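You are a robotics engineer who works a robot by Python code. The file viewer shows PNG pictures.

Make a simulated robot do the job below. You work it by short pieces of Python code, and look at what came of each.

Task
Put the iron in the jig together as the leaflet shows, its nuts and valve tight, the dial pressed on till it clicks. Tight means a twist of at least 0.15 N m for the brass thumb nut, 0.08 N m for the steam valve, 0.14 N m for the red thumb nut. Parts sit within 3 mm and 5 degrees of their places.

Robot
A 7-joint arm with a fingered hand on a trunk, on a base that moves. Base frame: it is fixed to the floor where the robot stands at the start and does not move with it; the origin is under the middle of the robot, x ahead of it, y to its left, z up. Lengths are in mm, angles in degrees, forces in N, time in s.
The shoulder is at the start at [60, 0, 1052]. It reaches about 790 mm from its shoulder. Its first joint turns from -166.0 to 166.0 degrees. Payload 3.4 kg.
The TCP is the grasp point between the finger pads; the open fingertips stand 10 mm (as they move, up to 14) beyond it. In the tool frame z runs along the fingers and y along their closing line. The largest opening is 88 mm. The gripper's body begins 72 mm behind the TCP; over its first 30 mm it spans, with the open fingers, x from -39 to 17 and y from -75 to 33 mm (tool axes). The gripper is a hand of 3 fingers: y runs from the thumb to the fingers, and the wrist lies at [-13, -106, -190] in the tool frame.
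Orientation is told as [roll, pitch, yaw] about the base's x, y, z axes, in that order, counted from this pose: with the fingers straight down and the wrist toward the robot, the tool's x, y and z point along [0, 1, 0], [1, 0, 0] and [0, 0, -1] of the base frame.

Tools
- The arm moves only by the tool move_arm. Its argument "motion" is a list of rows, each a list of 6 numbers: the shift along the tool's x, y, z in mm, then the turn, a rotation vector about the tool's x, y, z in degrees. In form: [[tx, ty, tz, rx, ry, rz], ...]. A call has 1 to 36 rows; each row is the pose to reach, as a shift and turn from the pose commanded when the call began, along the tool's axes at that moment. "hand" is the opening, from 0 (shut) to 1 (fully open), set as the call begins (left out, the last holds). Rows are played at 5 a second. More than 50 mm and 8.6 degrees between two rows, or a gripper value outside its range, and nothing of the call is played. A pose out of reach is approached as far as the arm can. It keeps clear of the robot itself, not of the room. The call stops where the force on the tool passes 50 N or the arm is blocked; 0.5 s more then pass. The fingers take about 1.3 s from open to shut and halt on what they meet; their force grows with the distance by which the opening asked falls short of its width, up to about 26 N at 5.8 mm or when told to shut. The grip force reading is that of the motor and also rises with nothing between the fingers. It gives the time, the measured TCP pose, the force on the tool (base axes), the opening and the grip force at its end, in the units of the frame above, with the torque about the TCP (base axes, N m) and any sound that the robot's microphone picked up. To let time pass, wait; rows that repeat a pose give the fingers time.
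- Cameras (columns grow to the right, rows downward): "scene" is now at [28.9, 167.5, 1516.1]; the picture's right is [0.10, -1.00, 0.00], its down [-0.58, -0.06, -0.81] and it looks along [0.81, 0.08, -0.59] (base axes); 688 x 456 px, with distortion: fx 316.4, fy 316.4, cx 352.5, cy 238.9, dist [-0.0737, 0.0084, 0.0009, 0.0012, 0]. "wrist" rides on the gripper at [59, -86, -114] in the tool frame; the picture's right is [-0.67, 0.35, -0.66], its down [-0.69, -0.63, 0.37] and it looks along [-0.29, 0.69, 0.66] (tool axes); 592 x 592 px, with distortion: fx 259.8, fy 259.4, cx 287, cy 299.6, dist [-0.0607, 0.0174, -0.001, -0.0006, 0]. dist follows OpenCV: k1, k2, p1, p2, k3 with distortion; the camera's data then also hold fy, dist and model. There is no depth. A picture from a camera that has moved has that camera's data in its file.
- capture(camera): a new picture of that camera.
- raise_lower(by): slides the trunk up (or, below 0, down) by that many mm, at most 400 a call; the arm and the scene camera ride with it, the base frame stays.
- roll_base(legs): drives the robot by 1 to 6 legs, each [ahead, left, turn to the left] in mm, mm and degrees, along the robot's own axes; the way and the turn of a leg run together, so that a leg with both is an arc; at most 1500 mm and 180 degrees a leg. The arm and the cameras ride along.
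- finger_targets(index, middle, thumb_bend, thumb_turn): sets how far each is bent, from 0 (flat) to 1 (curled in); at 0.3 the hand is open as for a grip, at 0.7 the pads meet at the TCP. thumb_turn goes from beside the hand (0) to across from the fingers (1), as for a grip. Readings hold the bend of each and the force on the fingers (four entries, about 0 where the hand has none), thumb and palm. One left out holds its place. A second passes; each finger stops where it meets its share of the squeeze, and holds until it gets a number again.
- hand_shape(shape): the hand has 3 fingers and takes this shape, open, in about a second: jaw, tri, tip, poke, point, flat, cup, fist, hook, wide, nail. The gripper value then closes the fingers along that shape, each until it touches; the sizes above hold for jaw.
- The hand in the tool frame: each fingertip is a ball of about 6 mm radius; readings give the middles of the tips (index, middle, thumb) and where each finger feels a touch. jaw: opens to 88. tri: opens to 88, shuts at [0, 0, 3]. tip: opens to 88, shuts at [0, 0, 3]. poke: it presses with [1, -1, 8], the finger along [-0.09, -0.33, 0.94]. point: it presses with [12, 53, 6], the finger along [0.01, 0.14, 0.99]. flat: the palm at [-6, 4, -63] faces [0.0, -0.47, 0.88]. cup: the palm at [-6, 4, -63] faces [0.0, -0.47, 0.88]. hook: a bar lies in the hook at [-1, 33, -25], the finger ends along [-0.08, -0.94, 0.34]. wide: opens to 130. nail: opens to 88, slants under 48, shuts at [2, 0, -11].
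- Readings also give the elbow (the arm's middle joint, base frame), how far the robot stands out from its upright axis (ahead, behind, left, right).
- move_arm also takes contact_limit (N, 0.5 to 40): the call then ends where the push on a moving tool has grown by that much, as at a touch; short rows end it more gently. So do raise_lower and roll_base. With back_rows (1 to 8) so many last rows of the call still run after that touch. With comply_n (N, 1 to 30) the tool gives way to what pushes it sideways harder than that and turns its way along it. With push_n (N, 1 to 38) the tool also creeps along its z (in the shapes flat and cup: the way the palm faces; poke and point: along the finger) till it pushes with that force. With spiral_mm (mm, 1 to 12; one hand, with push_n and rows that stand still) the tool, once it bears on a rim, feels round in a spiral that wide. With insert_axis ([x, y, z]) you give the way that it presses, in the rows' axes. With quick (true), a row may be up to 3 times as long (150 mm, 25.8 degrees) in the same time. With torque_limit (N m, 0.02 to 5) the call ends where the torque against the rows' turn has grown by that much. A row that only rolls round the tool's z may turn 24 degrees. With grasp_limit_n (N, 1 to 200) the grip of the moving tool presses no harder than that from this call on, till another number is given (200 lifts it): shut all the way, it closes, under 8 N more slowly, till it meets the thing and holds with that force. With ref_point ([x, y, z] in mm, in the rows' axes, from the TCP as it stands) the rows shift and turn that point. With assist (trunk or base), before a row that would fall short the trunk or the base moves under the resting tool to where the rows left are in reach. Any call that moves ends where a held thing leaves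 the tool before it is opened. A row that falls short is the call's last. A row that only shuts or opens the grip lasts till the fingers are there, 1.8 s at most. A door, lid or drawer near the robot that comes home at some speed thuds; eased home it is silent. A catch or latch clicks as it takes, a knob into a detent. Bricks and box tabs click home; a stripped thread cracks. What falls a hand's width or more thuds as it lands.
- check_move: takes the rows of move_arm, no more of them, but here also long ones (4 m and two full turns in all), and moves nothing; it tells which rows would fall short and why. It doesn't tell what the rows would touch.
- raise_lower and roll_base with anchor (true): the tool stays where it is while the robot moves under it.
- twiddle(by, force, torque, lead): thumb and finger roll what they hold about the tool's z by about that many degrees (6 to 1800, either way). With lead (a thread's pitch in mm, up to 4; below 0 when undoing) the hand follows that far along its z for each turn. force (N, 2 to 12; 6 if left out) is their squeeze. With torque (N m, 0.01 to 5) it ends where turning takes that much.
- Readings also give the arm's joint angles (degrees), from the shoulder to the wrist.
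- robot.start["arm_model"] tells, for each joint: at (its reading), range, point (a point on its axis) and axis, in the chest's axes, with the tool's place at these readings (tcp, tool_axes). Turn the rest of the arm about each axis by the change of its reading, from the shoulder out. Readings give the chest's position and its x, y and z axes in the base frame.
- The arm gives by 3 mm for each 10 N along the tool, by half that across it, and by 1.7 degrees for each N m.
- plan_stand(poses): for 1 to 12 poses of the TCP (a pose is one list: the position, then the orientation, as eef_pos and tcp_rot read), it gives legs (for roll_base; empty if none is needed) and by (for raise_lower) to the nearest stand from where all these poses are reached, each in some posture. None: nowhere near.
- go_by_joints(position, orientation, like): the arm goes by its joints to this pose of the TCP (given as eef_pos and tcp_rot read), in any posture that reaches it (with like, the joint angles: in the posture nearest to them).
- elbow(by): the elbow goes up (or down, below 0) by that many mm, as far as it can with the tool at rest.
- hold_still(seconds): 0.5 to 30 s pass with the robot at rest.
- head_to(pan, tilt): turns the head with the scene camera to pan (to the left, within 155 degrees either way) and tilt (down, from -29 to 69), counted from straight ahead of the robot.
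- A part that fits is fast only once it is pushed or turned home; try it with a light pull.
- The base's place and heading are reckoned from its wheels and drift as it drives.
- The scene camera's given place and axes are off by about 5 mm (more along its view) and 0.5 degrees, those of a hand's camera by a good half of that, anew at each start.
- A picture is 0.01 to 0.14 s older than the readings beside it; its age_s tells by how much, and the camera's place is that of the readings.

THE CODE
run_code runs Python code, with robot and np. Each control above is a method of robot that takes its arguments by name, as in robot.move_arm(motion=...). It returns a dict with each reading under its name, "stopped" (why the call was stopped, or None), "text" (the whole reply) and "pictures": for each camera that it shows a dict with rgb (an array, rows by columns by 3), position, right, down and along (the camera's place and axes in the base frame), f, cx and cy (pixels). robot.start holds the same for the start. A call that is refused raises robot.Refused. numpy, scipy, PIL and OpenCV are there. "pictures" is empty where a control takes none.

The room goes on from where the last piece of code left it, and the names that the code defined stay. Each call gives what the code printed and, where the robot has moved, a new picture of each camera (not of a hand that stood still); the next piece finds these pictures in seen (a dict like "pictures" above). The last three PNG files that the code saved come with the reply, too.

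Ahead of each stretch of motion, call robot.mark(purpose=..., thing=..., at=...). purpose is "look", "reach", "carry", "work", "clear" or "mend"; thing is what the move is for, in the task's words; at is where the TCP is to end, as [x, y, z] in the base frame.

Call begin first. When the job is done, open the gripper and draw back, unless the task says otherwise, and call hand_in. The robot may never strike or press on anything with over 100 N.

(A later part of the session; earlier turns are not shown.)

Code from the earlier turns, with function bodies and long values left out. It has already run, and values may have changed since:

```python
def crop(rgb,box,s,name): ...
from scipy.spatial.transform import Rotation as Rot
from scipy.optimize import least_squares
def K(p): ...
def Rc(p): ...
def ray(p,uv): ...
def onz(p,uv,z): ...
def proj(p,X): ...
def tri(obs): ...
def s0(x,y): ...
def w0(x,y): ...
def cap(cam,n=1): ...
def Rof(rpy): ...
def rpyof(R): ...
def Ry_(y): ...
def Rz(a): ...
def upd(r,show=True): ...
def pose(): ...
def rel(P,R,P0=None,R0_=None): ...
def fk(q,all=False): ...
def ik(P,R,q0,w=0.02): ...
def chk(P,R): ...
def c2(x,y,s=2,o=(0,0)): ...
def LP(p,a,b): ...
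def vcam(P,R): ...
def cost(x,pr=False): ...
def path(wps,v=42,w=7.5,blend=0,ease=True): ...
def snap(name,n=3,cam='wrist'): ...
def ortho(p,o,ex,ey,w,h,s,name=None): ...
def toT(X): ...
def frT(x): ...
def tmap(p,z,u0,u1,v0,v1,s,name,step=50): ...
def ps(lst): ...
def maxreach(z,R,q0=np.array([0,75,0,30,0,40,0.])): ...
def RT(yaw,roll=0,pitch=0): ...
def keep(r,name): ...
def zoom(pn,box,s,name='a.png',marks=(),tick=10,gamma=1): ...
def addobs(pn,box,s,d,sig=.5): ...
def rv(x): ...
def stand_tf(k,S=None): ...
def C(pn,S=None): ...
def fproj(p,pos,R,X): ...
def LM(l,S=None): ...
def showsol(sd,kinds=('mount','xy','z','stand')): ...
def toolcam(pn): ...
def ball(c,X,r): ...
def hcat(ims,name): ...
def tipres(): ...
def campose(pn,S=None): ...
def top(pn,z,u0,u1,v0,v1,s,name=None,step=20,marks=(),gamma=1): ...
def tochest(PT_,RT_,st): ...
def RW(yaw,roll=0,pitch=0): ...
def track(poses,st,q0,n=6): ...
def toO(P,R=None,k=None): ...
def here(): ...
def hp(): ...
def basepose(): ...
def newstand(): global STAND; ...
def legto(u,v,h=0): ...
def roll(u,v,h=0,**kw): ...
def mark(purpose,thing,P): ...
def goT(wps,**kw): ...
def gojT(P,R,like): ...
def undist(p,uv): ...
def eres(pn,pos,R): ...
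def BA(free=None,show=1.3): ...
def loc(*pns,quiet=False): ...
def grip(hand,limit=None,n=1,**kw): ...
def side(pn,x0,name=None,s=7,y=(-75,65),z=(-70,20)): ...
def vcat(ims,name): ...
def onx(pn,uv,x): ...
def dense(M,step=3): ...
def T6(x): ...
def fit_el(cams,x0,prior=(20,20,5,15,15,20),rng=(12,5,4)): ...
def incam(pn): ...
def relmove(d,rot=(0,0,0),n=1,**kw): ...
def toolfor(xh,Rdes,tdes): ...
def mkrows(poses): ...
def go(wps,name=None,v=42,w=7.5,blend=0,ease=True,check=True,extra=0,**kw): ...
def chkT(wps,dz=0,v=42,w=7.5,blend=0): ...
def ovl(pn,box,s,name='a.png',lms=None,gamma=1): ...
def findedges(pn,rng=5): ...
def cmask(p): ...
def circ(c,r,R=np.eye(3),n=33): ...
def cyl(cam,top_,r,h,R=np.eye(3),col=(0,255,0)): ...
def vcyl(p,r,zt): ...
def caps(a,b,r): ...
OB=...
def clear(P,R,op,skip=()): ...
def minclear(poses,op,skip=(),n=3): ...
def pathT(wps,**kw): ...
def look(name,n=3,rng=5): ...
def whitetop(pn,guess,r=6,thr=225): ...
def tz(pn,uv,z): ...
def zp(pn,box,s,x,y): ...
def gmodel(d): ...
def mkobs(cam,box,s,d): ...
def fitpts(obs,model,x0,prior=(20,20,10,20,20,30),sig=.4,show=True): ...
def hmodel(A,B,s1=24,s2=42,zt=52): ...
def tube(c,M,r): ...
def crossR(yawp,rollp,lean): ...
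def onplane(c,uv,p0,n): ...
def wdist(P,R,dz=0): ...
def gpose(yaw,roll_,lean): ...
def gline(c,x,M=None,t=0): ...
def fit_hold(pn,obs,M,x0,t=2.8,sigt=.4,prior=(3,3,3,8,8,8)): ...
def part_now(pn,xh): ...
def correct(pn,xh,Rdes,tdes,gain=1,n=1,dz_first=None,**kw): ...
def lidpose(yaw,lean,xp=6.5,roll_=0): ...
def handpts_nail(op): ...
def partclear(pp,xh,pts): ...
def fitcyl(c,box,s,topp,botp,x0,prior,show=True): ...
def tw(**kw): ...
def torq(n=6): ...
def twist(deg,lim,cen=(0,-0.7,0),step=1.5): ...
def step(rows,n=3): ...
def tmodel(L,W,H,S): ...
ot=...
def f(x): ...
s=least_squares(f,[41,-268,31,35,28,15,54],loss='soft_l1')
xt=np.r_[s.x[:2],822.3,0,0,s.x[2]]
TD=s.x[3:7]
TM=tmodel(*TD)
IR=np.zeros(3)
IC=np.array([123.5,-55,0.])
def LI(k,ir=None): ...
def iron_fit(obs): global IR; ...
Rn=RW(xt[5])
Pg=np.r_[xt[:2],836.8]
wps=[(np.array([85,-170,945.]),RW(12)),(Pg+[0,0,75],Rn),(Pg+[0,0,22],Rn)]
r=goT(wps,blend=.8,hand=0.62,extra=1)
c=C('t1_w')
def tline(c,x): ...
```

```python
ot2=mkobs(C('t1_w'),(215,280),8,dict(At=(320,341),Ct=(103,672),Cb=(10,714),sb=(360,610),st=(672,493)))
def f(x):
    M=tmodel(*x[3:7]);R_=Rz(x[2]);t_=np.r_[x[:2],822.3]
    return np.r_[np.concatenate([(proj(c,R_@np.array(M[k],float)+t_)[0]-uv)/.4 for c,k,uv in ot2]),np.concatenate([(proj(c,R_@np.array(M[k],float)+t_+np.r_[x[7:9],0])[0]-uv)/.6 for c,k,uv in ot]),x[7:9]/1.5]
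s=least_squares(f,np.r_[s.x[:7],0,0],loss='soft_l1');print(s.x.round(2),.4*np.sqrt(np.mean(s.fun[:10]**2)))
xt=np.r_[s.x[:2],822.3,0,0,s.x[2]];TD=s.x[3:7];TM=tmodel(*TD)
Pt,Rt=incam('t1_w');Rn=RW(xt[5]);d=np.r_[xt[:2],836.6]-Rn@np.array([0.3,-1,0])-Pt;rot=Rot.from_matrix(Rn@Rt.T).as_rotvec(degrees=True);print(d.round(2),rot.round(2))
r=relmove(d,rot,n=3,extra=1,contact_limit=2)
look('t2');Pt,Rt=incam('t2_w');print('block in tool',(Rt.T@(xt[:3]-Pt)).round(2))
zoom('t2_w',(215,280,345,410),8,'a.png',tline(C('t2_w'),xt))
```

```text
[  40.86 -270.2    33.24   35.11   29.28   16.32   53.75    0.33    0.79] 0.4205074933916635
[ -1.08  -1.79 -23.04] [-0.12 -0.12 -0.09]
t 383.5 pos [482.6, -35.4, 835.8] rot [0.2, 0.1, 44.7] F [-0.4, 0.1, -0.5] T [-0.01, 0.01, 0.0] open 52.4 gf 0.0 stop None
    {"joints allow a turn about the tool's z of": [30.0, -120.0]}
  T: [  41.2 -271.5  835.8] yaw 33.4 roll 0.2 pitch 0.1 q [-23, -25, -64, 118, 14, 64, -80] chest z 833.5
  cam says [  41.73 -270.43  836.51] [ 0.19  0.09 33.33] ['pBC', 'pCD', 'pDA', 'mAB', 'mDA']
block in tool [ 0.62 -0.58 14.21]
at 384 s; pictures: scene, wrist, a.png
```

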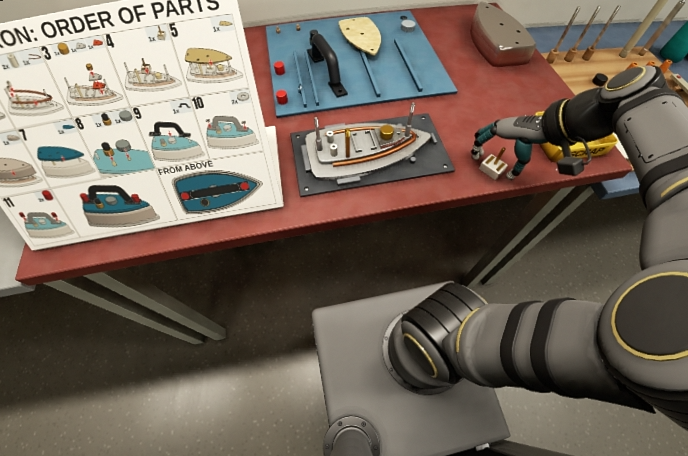

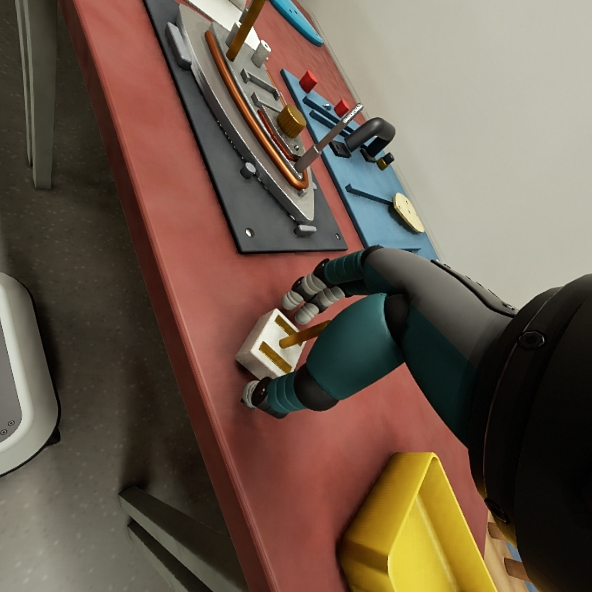

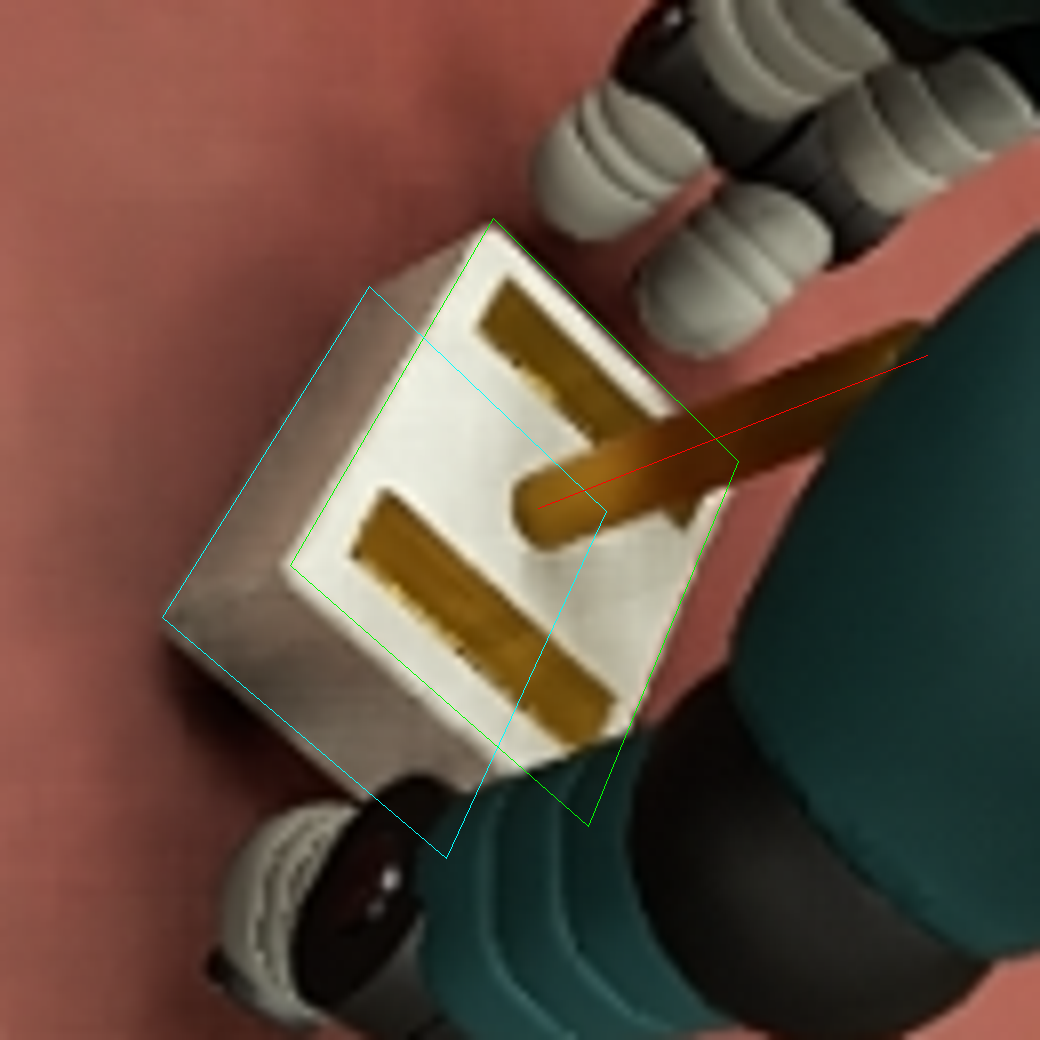

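```python
r=grip(0,7,n=4);print(r.get('touch'))
pc=LI([123.45,-54.55,848.45]);print(pc)
mark('carry','thermostat',pc+[0,0,14.3])
r=relmove([0,0,25],n=3,extra=1);print(r['fingertips'],r['finger forces'],r.get('touch'))
look('t3');xh=np.r_[0.6,-0.6,14.2,Rot.from_matrix(Rt.T@Rz(xt[5])).as_euler('xyz',degrees=True)];print(xh)
zoom('t3_w',(215,280,345,410),8,'a.png',tline(toolcam('t3_w'),xh))
```

```text
t 385.5 pos [482.8, -35.2, 836.0] rot [0.2, 0.1, 44.7] F [0.3, 0.9, -0.5] T [0.01, -0.04, 0.0] open 30.5 gf 6.5 stop None
    {'mean force': [0.09, -0.05, 0.27], 'touch': [[6.6, 16.6, 3.7], [-6.9, 16.8, 3.8], [-0.2, -19.0, 2.7]], "joints allow a turn about the tool's z of": [30.0, -120.0]}
  tips [[7.9, 21.2, 4.0], [-6.7, 20.9, 4.2], [-0.1, -22.3, 3.7]] ff [2.9, 3.7, 0.1, 0.1, 6.1, 0.0]
[[6.6, 16.6, 3.7], [-6.9, 16.8, 3.8], [-0.2, -19.0, 2.7]]
[125.49 -52.56 848.45]
t 386.6 pos [481.6, -34.7, 859.6] rot [0.2, 0.1, 44.6] F [0.3, -0.3, -0.6] T [-0.03, 0.01, 0.0] open 29.8 gf 6.7 stop None
    {'touch': [[7.9, 17.0, 4.2], [-7.0, 16.7, 4.3], [0.1, -18.7, 3.1]], "joints allow a turn about the tool's z of": [20.0, -90.0]}
  T: [  40.3 -270.6  859.6] yaw 33.3 roll 0.2 pitch 0.1 q [-22, -25, -62, 114, 14, 68, -77] chest z 833.5
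[[7.9, 21.2, 4.0], [-6.7, 20.9, 4.2], [-0.1, -22.3, 3.7]] [2.8, 3.7, 0.0, 0.0, 6.4, 0.1] [[7.9, 17.0, 4.2], [-7.0, 16.7, 4.3], [0.1, -18.7, 3.1]]
t3_w [('pA:plate', 'pB:plate', -0.7)]
  cam says [  41.69 -270.69  860.2 ] [ 0.06  0.07 33.23] ['pAB', 'pBC', 'pCD', 'pDA', 'mAB', 'mDA']
[  0.6   -0.6   14.2  179.81   0.09  90.08]
at 387 s; pictures: scene, wrist, a.png
```

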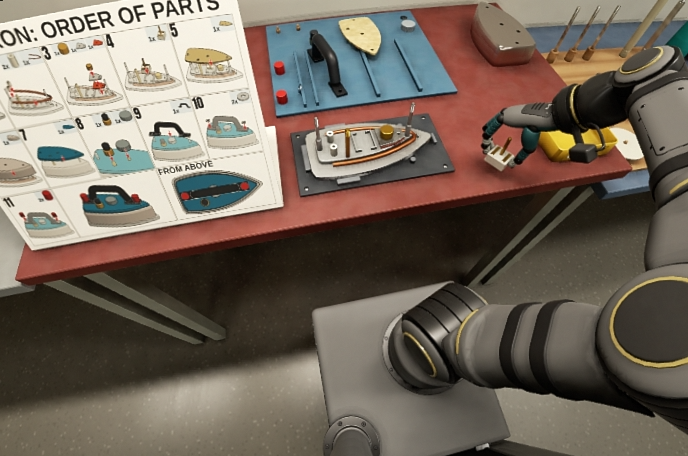

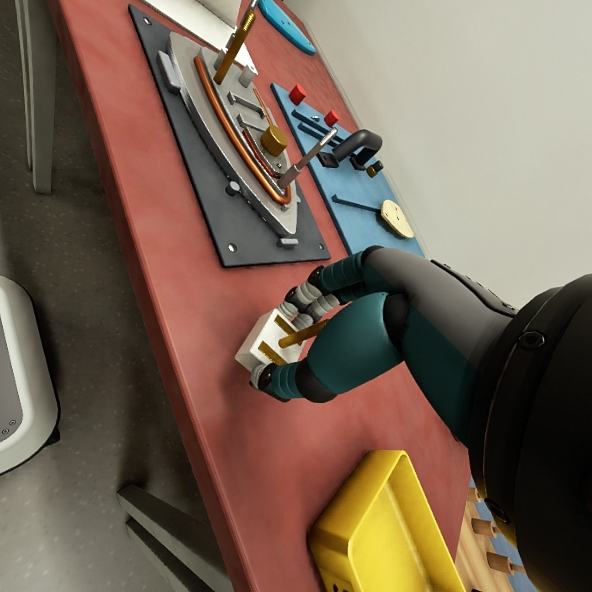

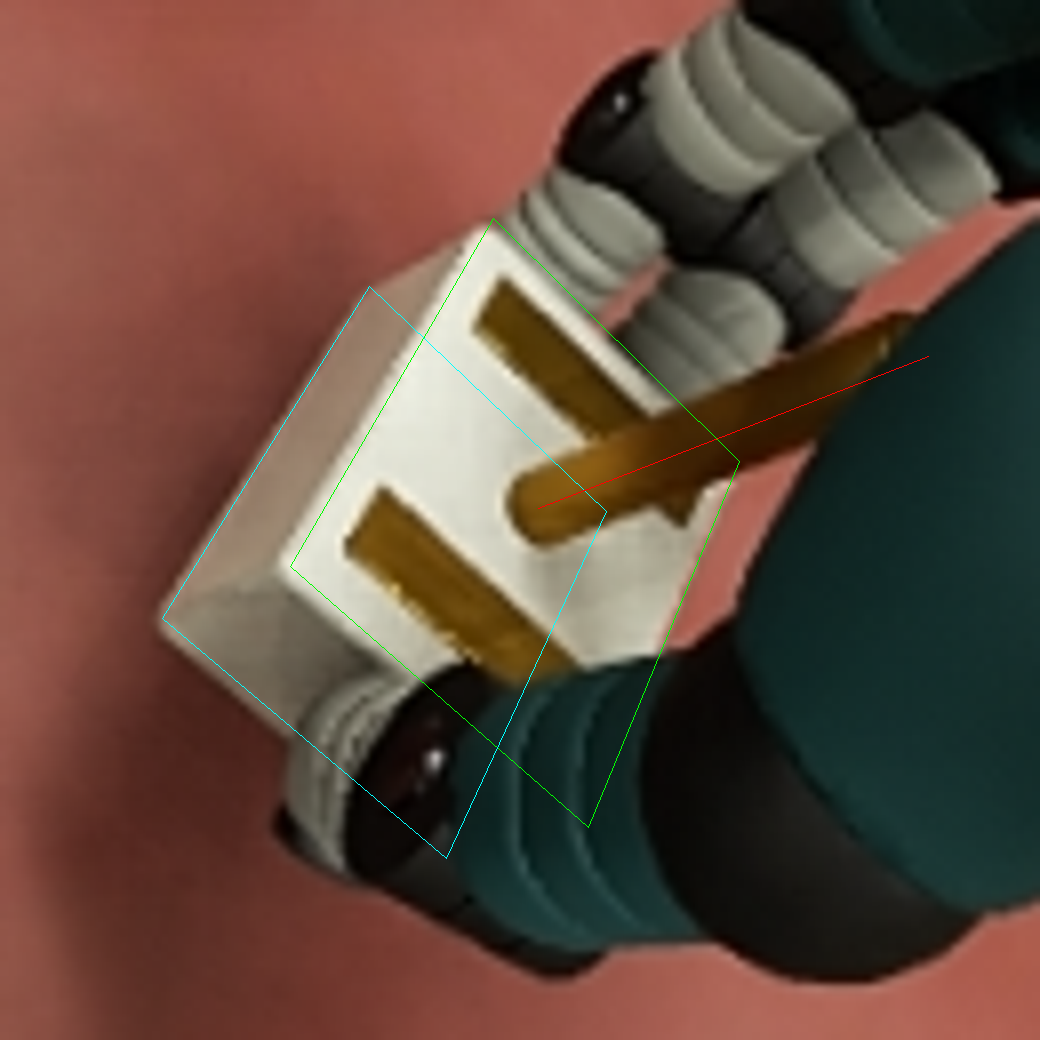

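```python
xh[:3]=[0.9,-1.0,14.2];xh[3:]=Rot.from_matrix(Rot.from_rotvec([0,-.6,0],degrees=True).as_matrix()@T6(xh)[0]).as_euler('xyz',degrees=True)
OB.pop('therm')
Pd,Rd=toolfor(xh,Rz(IR[2]),pc+[0,0,5+6]);print(Pd.round(1),rpyof(Rd).round(1))
wps=[(np.array([50,-240,930.]),RW(28)),(np.array([112,-90,945.]),Rd),(Pd+[0,-5,40],Rd),(Pd,Rd)]
pp=pathT(wps,v=30,blend=.8);BP=np.array([TM[k] for k in ('Ab','Bb','Cb','Db')])
print(len(pp),minclear(pp,32),partclear(pp,xh,dense(BP[[0,1,3,2,0]],4)))
r=goT(wps,v=30,blend=.8,extra=1);print(r['finger forces'],r.get('touch'))
look('t4');part_now('t4_w',xh);c=C('t4_w')
kp=np.array([LI(k) for k in('k1:k','k2:k','k3:k','k4:k','k1:k')])
zoom('t4_w',(200,270,340,410),7,'a.png',tline(toolcam('t4_w'),xh)+[(proj(c,kp),(255,0,255),'l')])
```

```text
[126.5 -53.6 873.6] [0.8 0.1 1.5]
12 [('fs', 17.5), ('pipe', 21.0), ('ls', 21.1)] [('ls', 13.7), ('fs', 17.0), ('pipe', 18.2), ('slB', 33.0)]
t 389.7 pos [524.6, 194.9, 875.4] rot [0.9, 0.0, 13.0] F [0.5, 0.3, -0.6] T [0.0, 0.02, -0.02] open 30.0 gf 6.9 stop None
    {'touch': [[7.6, 16.9, 3.9], [-7.2, 16.4, 4.0], [1.1, -18.5, 2.7]], "joints allow a turn about the tool's z of": [130.0, -140.0]}
  T: [127.3 -53.8 875.4] yaw 1.7 roll 0.9 pitch 0.0 q [-1, -24, 3, 124, 0, 43, 3] chest z 833.5
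[2.8, 3.5, 0.0, 0.1, 6.3, 0.0] [[7.6, 16.9, 3.9], [-7.2, 16.4, 4.0], [1.1, -18.5, 2.7]]
  cam says [127.86 -54.1  875.04] [0.92 0.04 1.64] ['pAB', 'pCD', 'pDA', 'mAB', 'mDA']
  part at [126.82 -53.   860.86] rpy [ 0.13 -0.05  1.56]
at 390 s; pictures: scene, wrist, a.png
```

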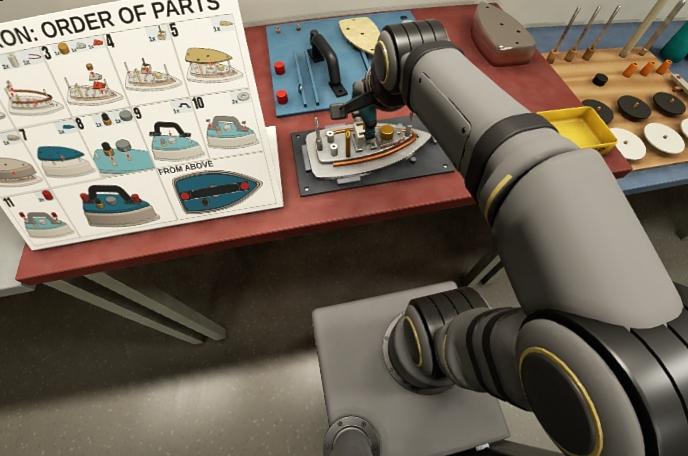

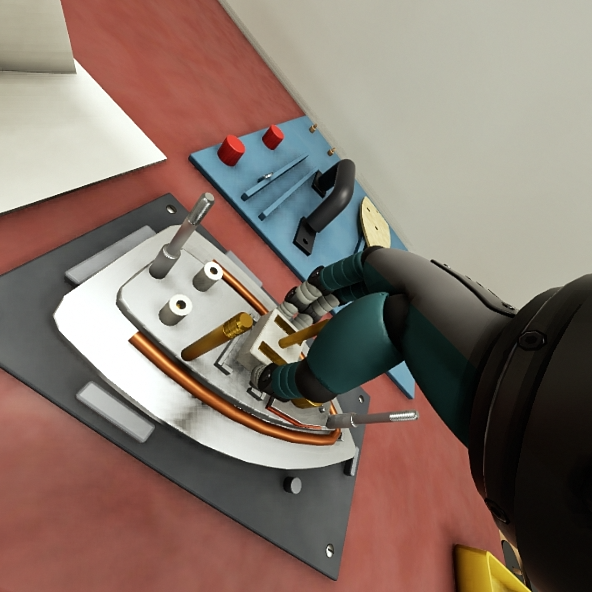

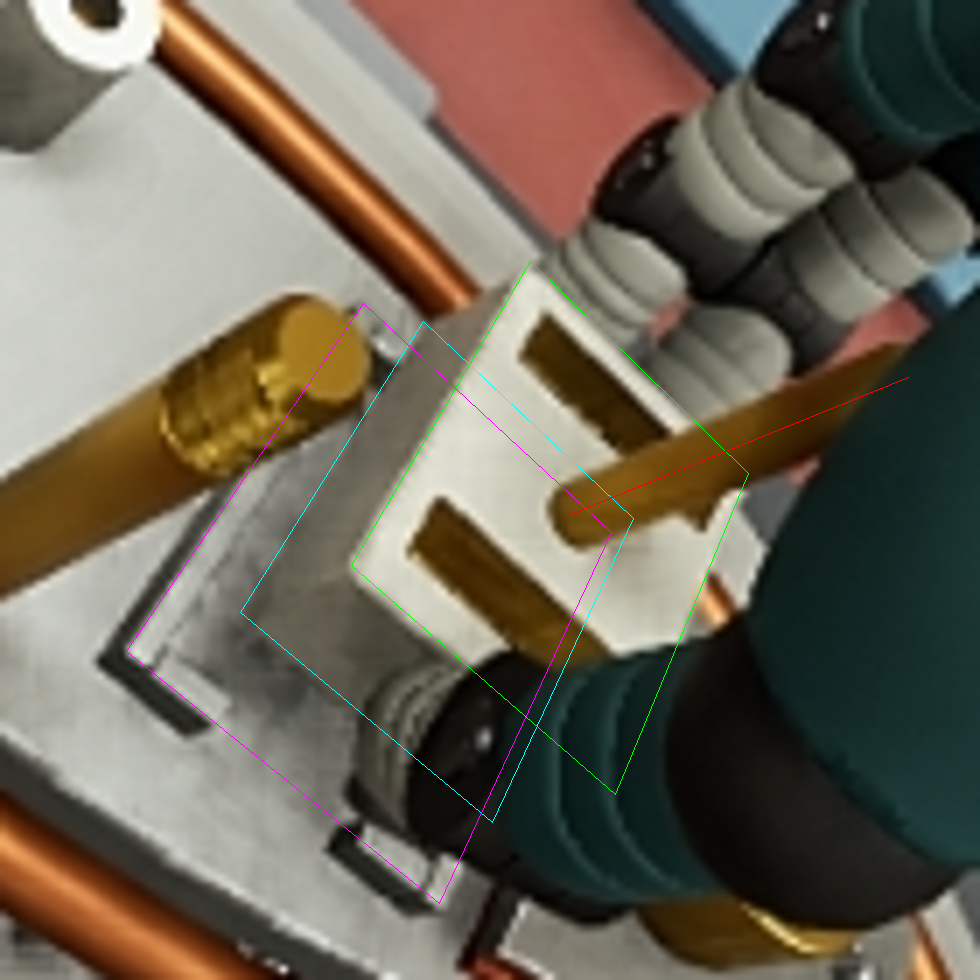

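```python
r=relmove([-1.3,0.4,-6],n=2,extra=1,contact_limit=2)
look('t5');R_,t_=part_now('t5_w',xh);e=pc-t_;print(e.round(2))
if abs(e[0])<1.2 and abs(e[1])<1.2:
    r=relmove([e[0]*.7,e[1]*.7,e[2]-1.0],n=6,extra=1,contact_limit=2.5);print(r['finger forces'],r.get('touch'))
    look('t6');part_now('t6_w',xh);c=C('t6_w')
    zoom('t6_w',(200,270,340,410),7,'a.png',tline(toolcam('t6_w'),xh)+[(proj(c,kp),(255,0,255),'l')])
```

```text
t 390.9 pos [522.1, 193.8, 869.2] rot [0.9, 0.0, 13.0] F [0.1, -0.2, -1.0] T [0.03, -0.01, 0.0] open 30.0 gf 6.6 stop None
    {'touch': [[6.8, 16.3, 4.4], [-7.1, 17.0, 4.3], [-0.6, -18.7, 3.9]], "joints allow a turn about the tool's z of": [130.0, -140.0]}
  T: [124.6 -54.4 869.2] yaw 1.7 roll 0.9 pitch 0.0 q [-1, -24, 3, 125, 0, 42, 3] chest z 833.5
  cam says [126.3  -53.24 868.94] [0.93 0.07 1.66] ['pAB', 'pBC', 'pCD', 'pDA', 'mAB', 'mDA']
  part at [125.25 -52.14 854.76] rpy [ 0.14 -0.02  1.58]
[ 0.24 -0.42 -6.31]
t 392.9 pos [522.5, 195.5, 863.0] rot [0.9, 0.0, 13.0] F [-0.2, -1.2, 1.0] T [0.02, -0.04, 0.03] open 29.9 gf 7.5 stop stopped in row 7: the force on the tool changed by as much as was asked; the commanded pose now lies on the row's line, as far along as the tool got
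    {'touch': [[7.4, 17.7, 4.1], [-8.2, 16.5, 3.4], [-0.4, -19.1, 3.0]], "joints allow a turn about the tool's z of": [130.0, -140.0], 'stopped in row 7': "the force on the tool changed by as much as was asked; the commanded pose now lies on the row's line, as far along as the tool got"}
  T: [125.4 -52.8 863. ] yaw 1.7 roll 0.9 pitch 0.0 q [-1, -24, 3, 126, 0, 41, 3] chest z 833.5
[2.5, 4.5, 0.1, 0.1, 6.9, 0.0] [[7.4, 17.7, 4.1], [-8.2, 16.5, 3.4], [-0.4, -19.1, 3.0]]
  cam says [127.12 -52.86 863.42] [0.93 0.03 1.65] ['pAB', 'pBC', 'pCD', 'pDA', 'mAB', 'mDA']
  part at [126.08 -51.76 849.24] rpy [ 0.13 -0.06  1.56]
at 393 s; pictures: scene, wrist, a.png
```

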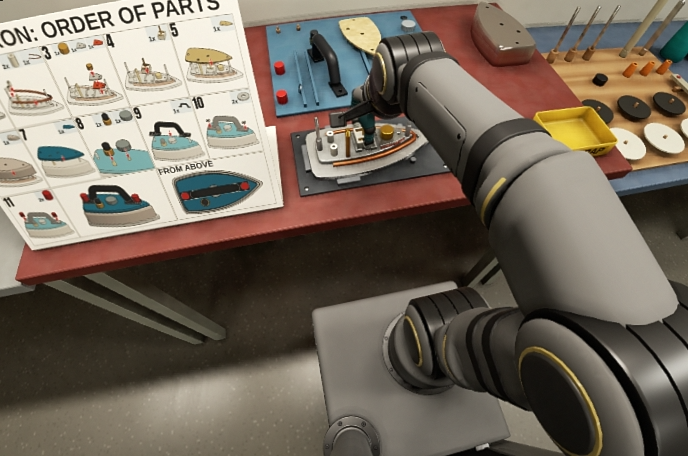

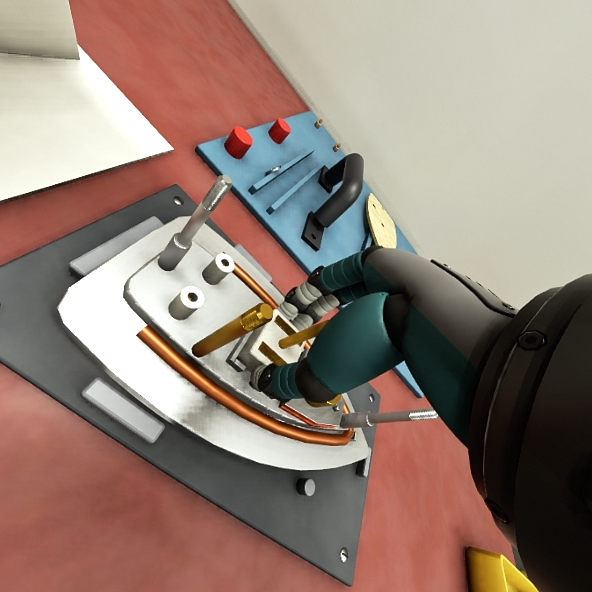

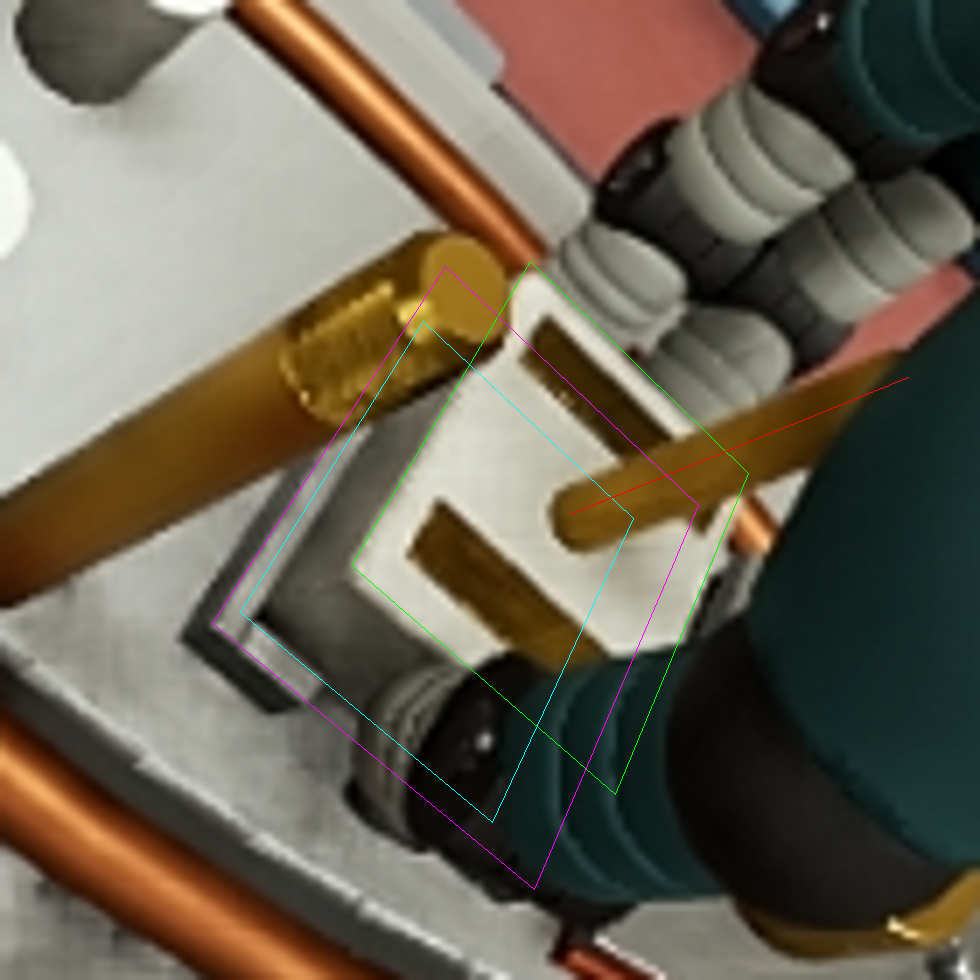

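```python
mark('clear','thermostat',[150,-55,950])
r=grip(0.58,n=2)
P0,R0_=here()
wps=[(P0+[0,-2,55],R0_),(np.array([160,-55,952.]),RW(0))]
r=goT(wps,v=32,blend=.4)
look('m0');snap('m0',cam='scene');c=C('m0_w')
xts=np.r_[pc,0,0,IR[2]]
zoom('m0_w',(130,330,270,470),7,'a.png',tline(c,xts))
zoom('m0_s',(280,170,420,250),8,'b.png',gamma=.5)
OB['shaft']=vcyl(pc,3,902.5)
```

```text
t 394.6 pos [522.6, 195.7, 862.8] rot [0.9, 0.0, 13.0] F [0.0, 1.1, 0.6] T [0.03, 0.01, 0.02] open 52.4 gf 0.2 stop None
    {'mean force': [-0.13, -0.21, 0.29], "joints allow a turn about the tool's z of": [130.0, -140.0]}
  tips [[7.0, 31.3, 3.4], [-6.8, 31.9, 3.0], [0.4, -33.1, 3.6]] ff [0.0, 0.0, 0.0, 0.0, 0.1, 0.0]
t 396.1 pos [558.1, 198.5, 951.4] rot [-0.2, 0.0, 11.4] F [-0.2, 0.3, 0.1] T [0.02, -0.02, -0.03] open 52.4 gf 0.0 stop None
    {"joints allow a turn about the tool's z of": [100.0, -110.0]}
  T: [160.9 -56.8 951.4] yaw 0.1 roll -0.2 pitch 0.0 q [0, -16, 4, 103, -2, 56, 5] chest z 833.5
  cam says [161.74 -56.26 952.8 ] [-0.21 -0.02  0.07] ['pAB', 'pBC', 'pCD', 'pDA', 'mAB', 'mCD', 'mDA']
at 396 s; pictures: scene, wrist, a.png, b.png
```

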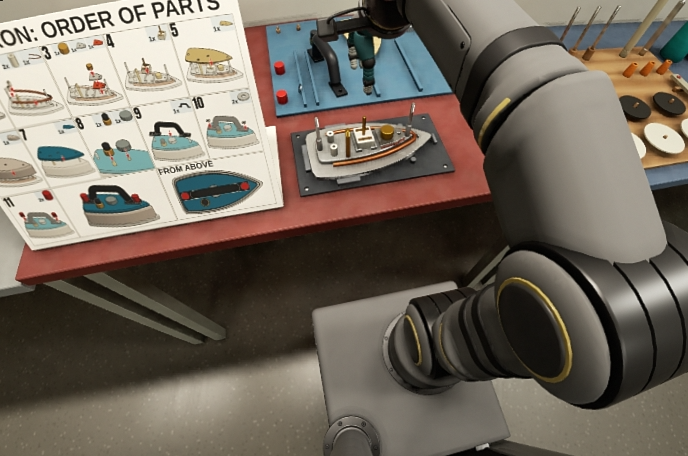

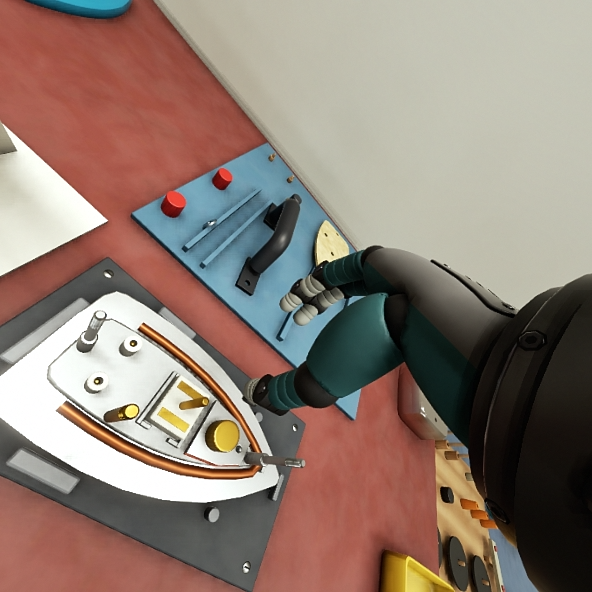

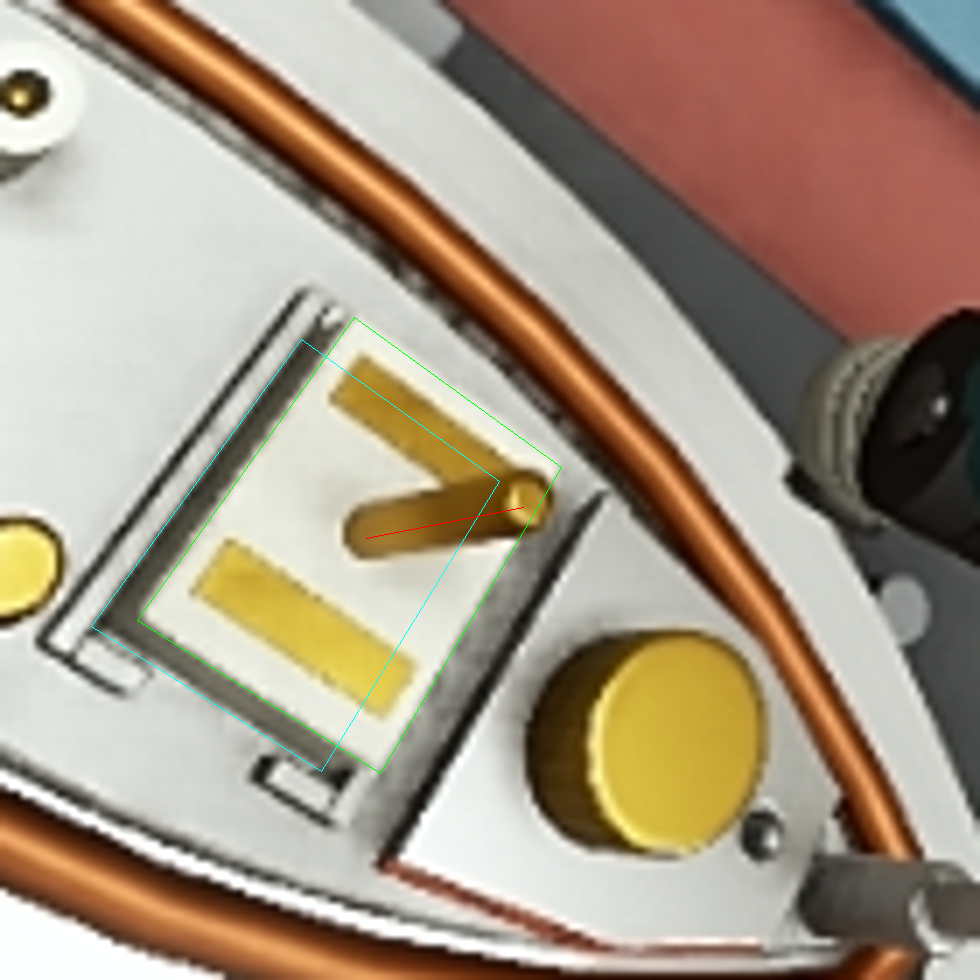

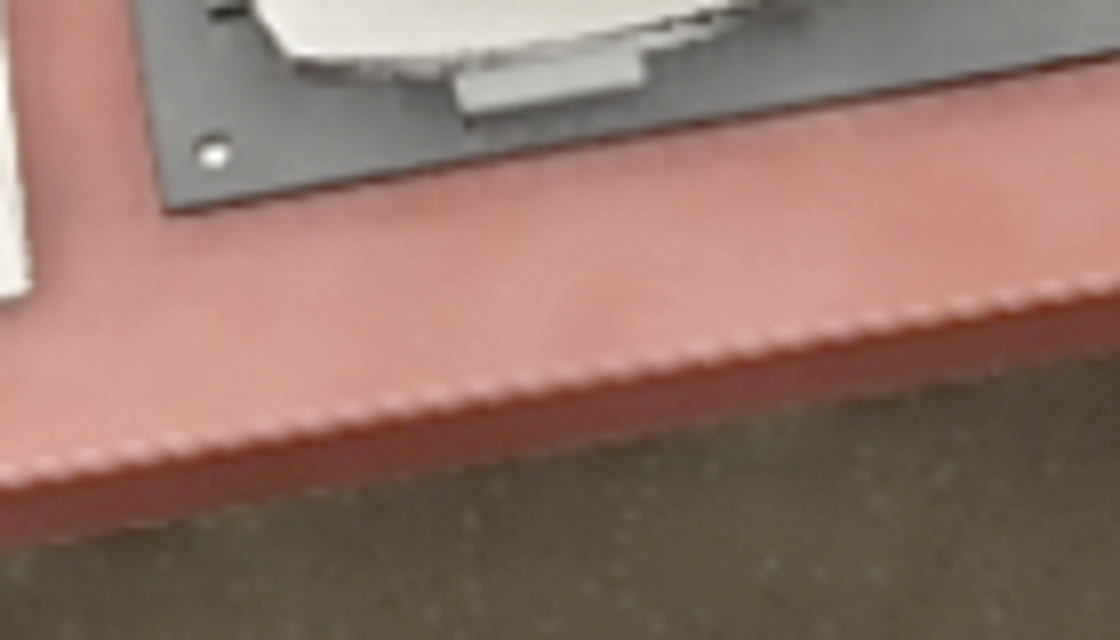

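```python
c=C('m0_s');a=onz(c,c2(560,385,8,(280,170)),822.3);print('edge',a.round(1),'underside',onplane(c,c2(565,448,8,(280,170)),a,[1,0,0]).round(1))
zoom('n2_w',(25,115,265,365),4,'a.png');zoom('g0_w',(245,425,395,592),6,'b.png');zoom('n3_w',(5,95,265,355),4,'c.png')
```

```text
edge [ -9.2  -1.2 822.3] underside [ -9.2  -2.1 796.6]
at 396 s; pictures: a.png, b.png, c.png
```

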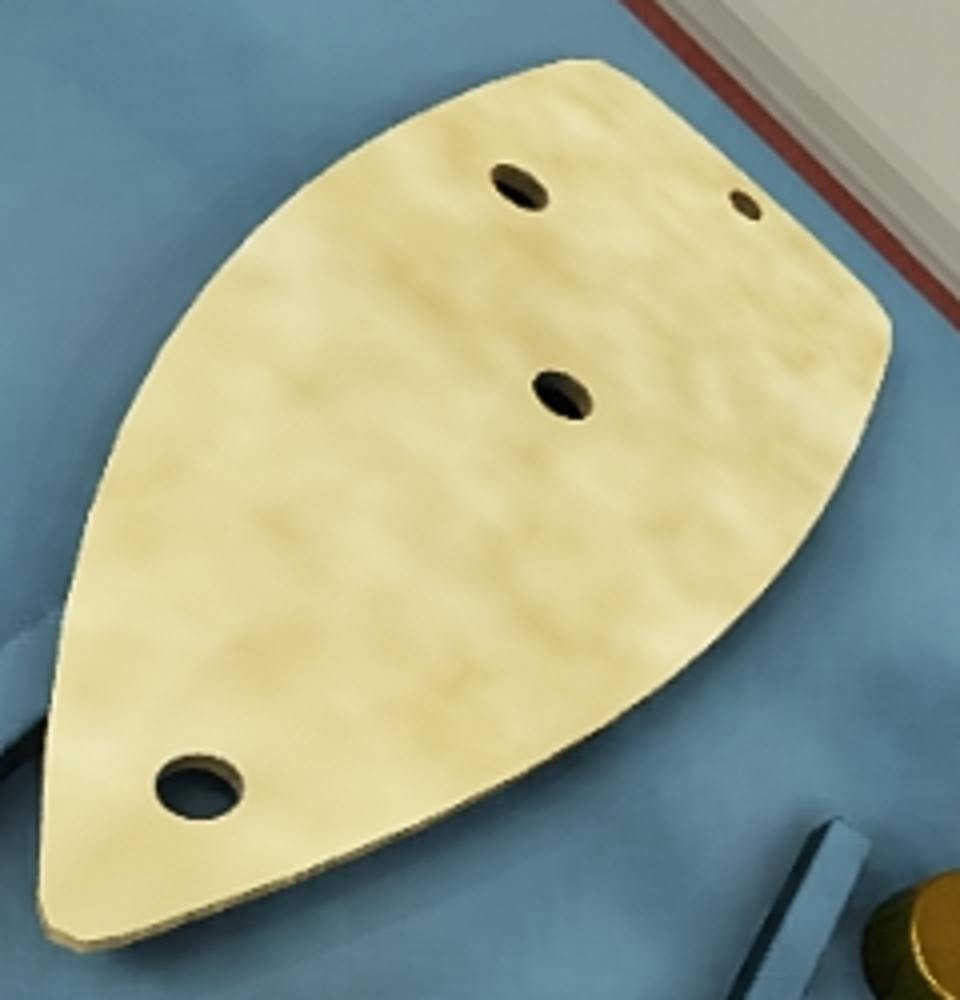

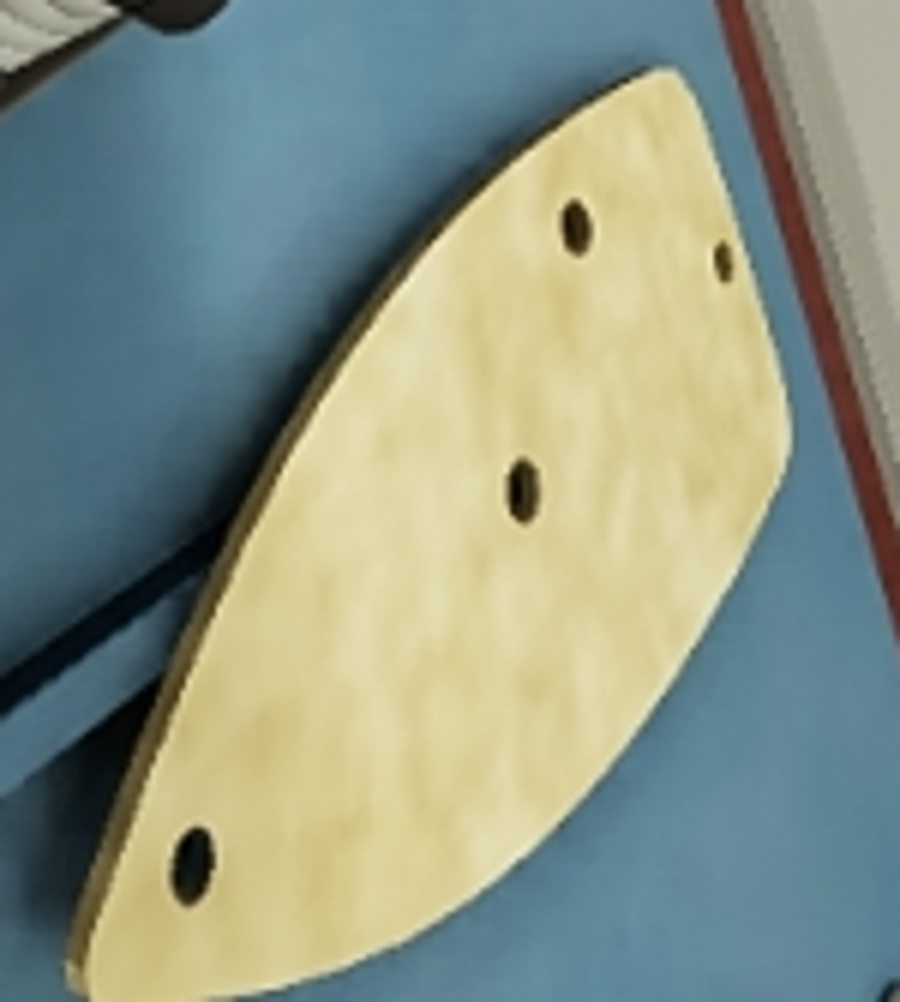

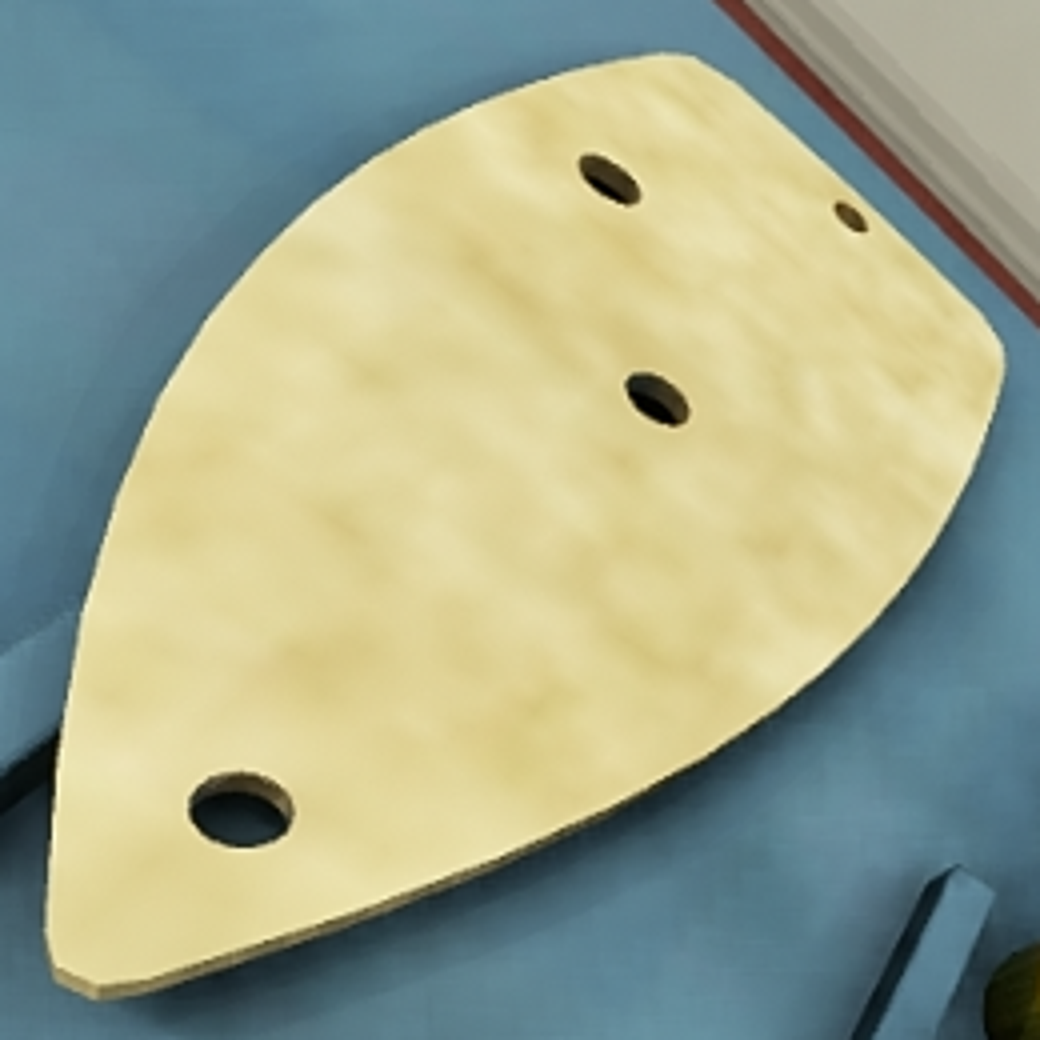

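```python
HMD=dict(rear=(-78.05,0,0),pipe=(-34.05,-26.3,0),mid=(0,0,0),front=(79.9,0,0))
om=mkobs(C('n2_w'),(25,115),4,dict(rear=(745,204),pipe=(520,187),mid=(562,395),front=(199,787)))+mkobs(C('g1_w'),(245,425),6,dict(rear=(723,262),pipe=(575,227),mid=(523,490),front=(192,865)))+mkobs(C('n3_w'),(5,95),4,dict(rear=(850,217),pipe=(610,179),mid=(657,399),front=(241,809)))
xm=fitpts(om,HMD,[482,-130,838,0,-4,183.5]);Rm_,tm=T6(xm)
c=C('n2_w')
ol=[(40,905),(48,715),(62,620),(90,510),(125,420),(165,345),(215,275),(270,215),(335,163),(410,118),(490,83),(560,61),(598,60),(625,75),(740,178),(870,292),(891,320),(891,352),(862,435),(825,510),(775,577),(715,642),(650,697),(570,745),(470,795),(330,860),(120,938),(85,944),(48,925)]
X=np.array([Rm_.T@(onplane(c,c2(*p,4,(25,115)),tm,Rm_[:,2])-tm) for p in ol]);print(X[:,:2].round(1).tolist())
from matplotlib.path import Path as _P
```

```text
fit [ 480.52 -129.67  839.09   -0.52   -4.19  183.5 ] rms 0.19 px sd [0.15 0.08 0.21 0.59 0.14 0.06]
[[96.8, -2.9], [80.7, -13.9], [71.3, -19.4], [58.9, -25.7], [46.8, -30.7], [34.7, -34.8], [21.0, -38.3], [6.4, -41.1], [-10.2, -42.7], [-29.7, -43.1], [-51.6, -41.9], [-72.1, -39.4], [-81.7, -36.3], [-84.3, -31.6], [-84.6, -4.1], [-85.8, 29.9], [-82.9, 36.9], [-72.9, 40.4], [-42.5, 43.4], [-17.4, 44.0], [4.3, 41.9], [23.5, 38.7], [38.9, 34.6], [52.4, 29.0], [65.7, 22.3], [80.6, 14.3], [96.5, 3.8], [98.2, 2.0], [98.0, -1.3]]
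Traceback (most recent call last):
  File "code176", line 7, in <module>
    from matplotlib.path import Path as _P
ModuleNotFoundError: No module named 'matplotlib'
at 396 s; pictures: none, as the robot has not moved
```

```python
xs=np.array([-85,-82.5,-72.5,-52,-30,-17,-10,4,22,37,50,62,71,81,96.7,98.2]);hw=np.array([31,36.5,39.9,42.3,43.4,43.5,43.1,41.7,38.5,34.6,29.7,24.3,19.5,14,3.3,1.5])
MO=np.r_[np.c_[xs,hw,0*xs],np.c_[xs[::-1],-hw[::-1],0*xs],[[xs[0],hw[0],0]]]
xx=np.linspace(-85,98,400);w_=np.interp(xx,xs,hw);print('com',(xx*w_).sum()/w_.sum(),'area',2*w_.mean()*183)
zoom('m0_s',(300,260,520,456),5,'a.png',gamma=.6);zoom('g7_s',(300,260,520,456),5,'b.png',gamma=.6)
print(basepose())
```

```text
com -7.669854527945167 area 12441.405271812435
(np.float64(-275.5223543643589), np.float64(-97.85973381302713), np.float64(0.14933871263743015))
at 396 s; pictures: a.png, b.png
```

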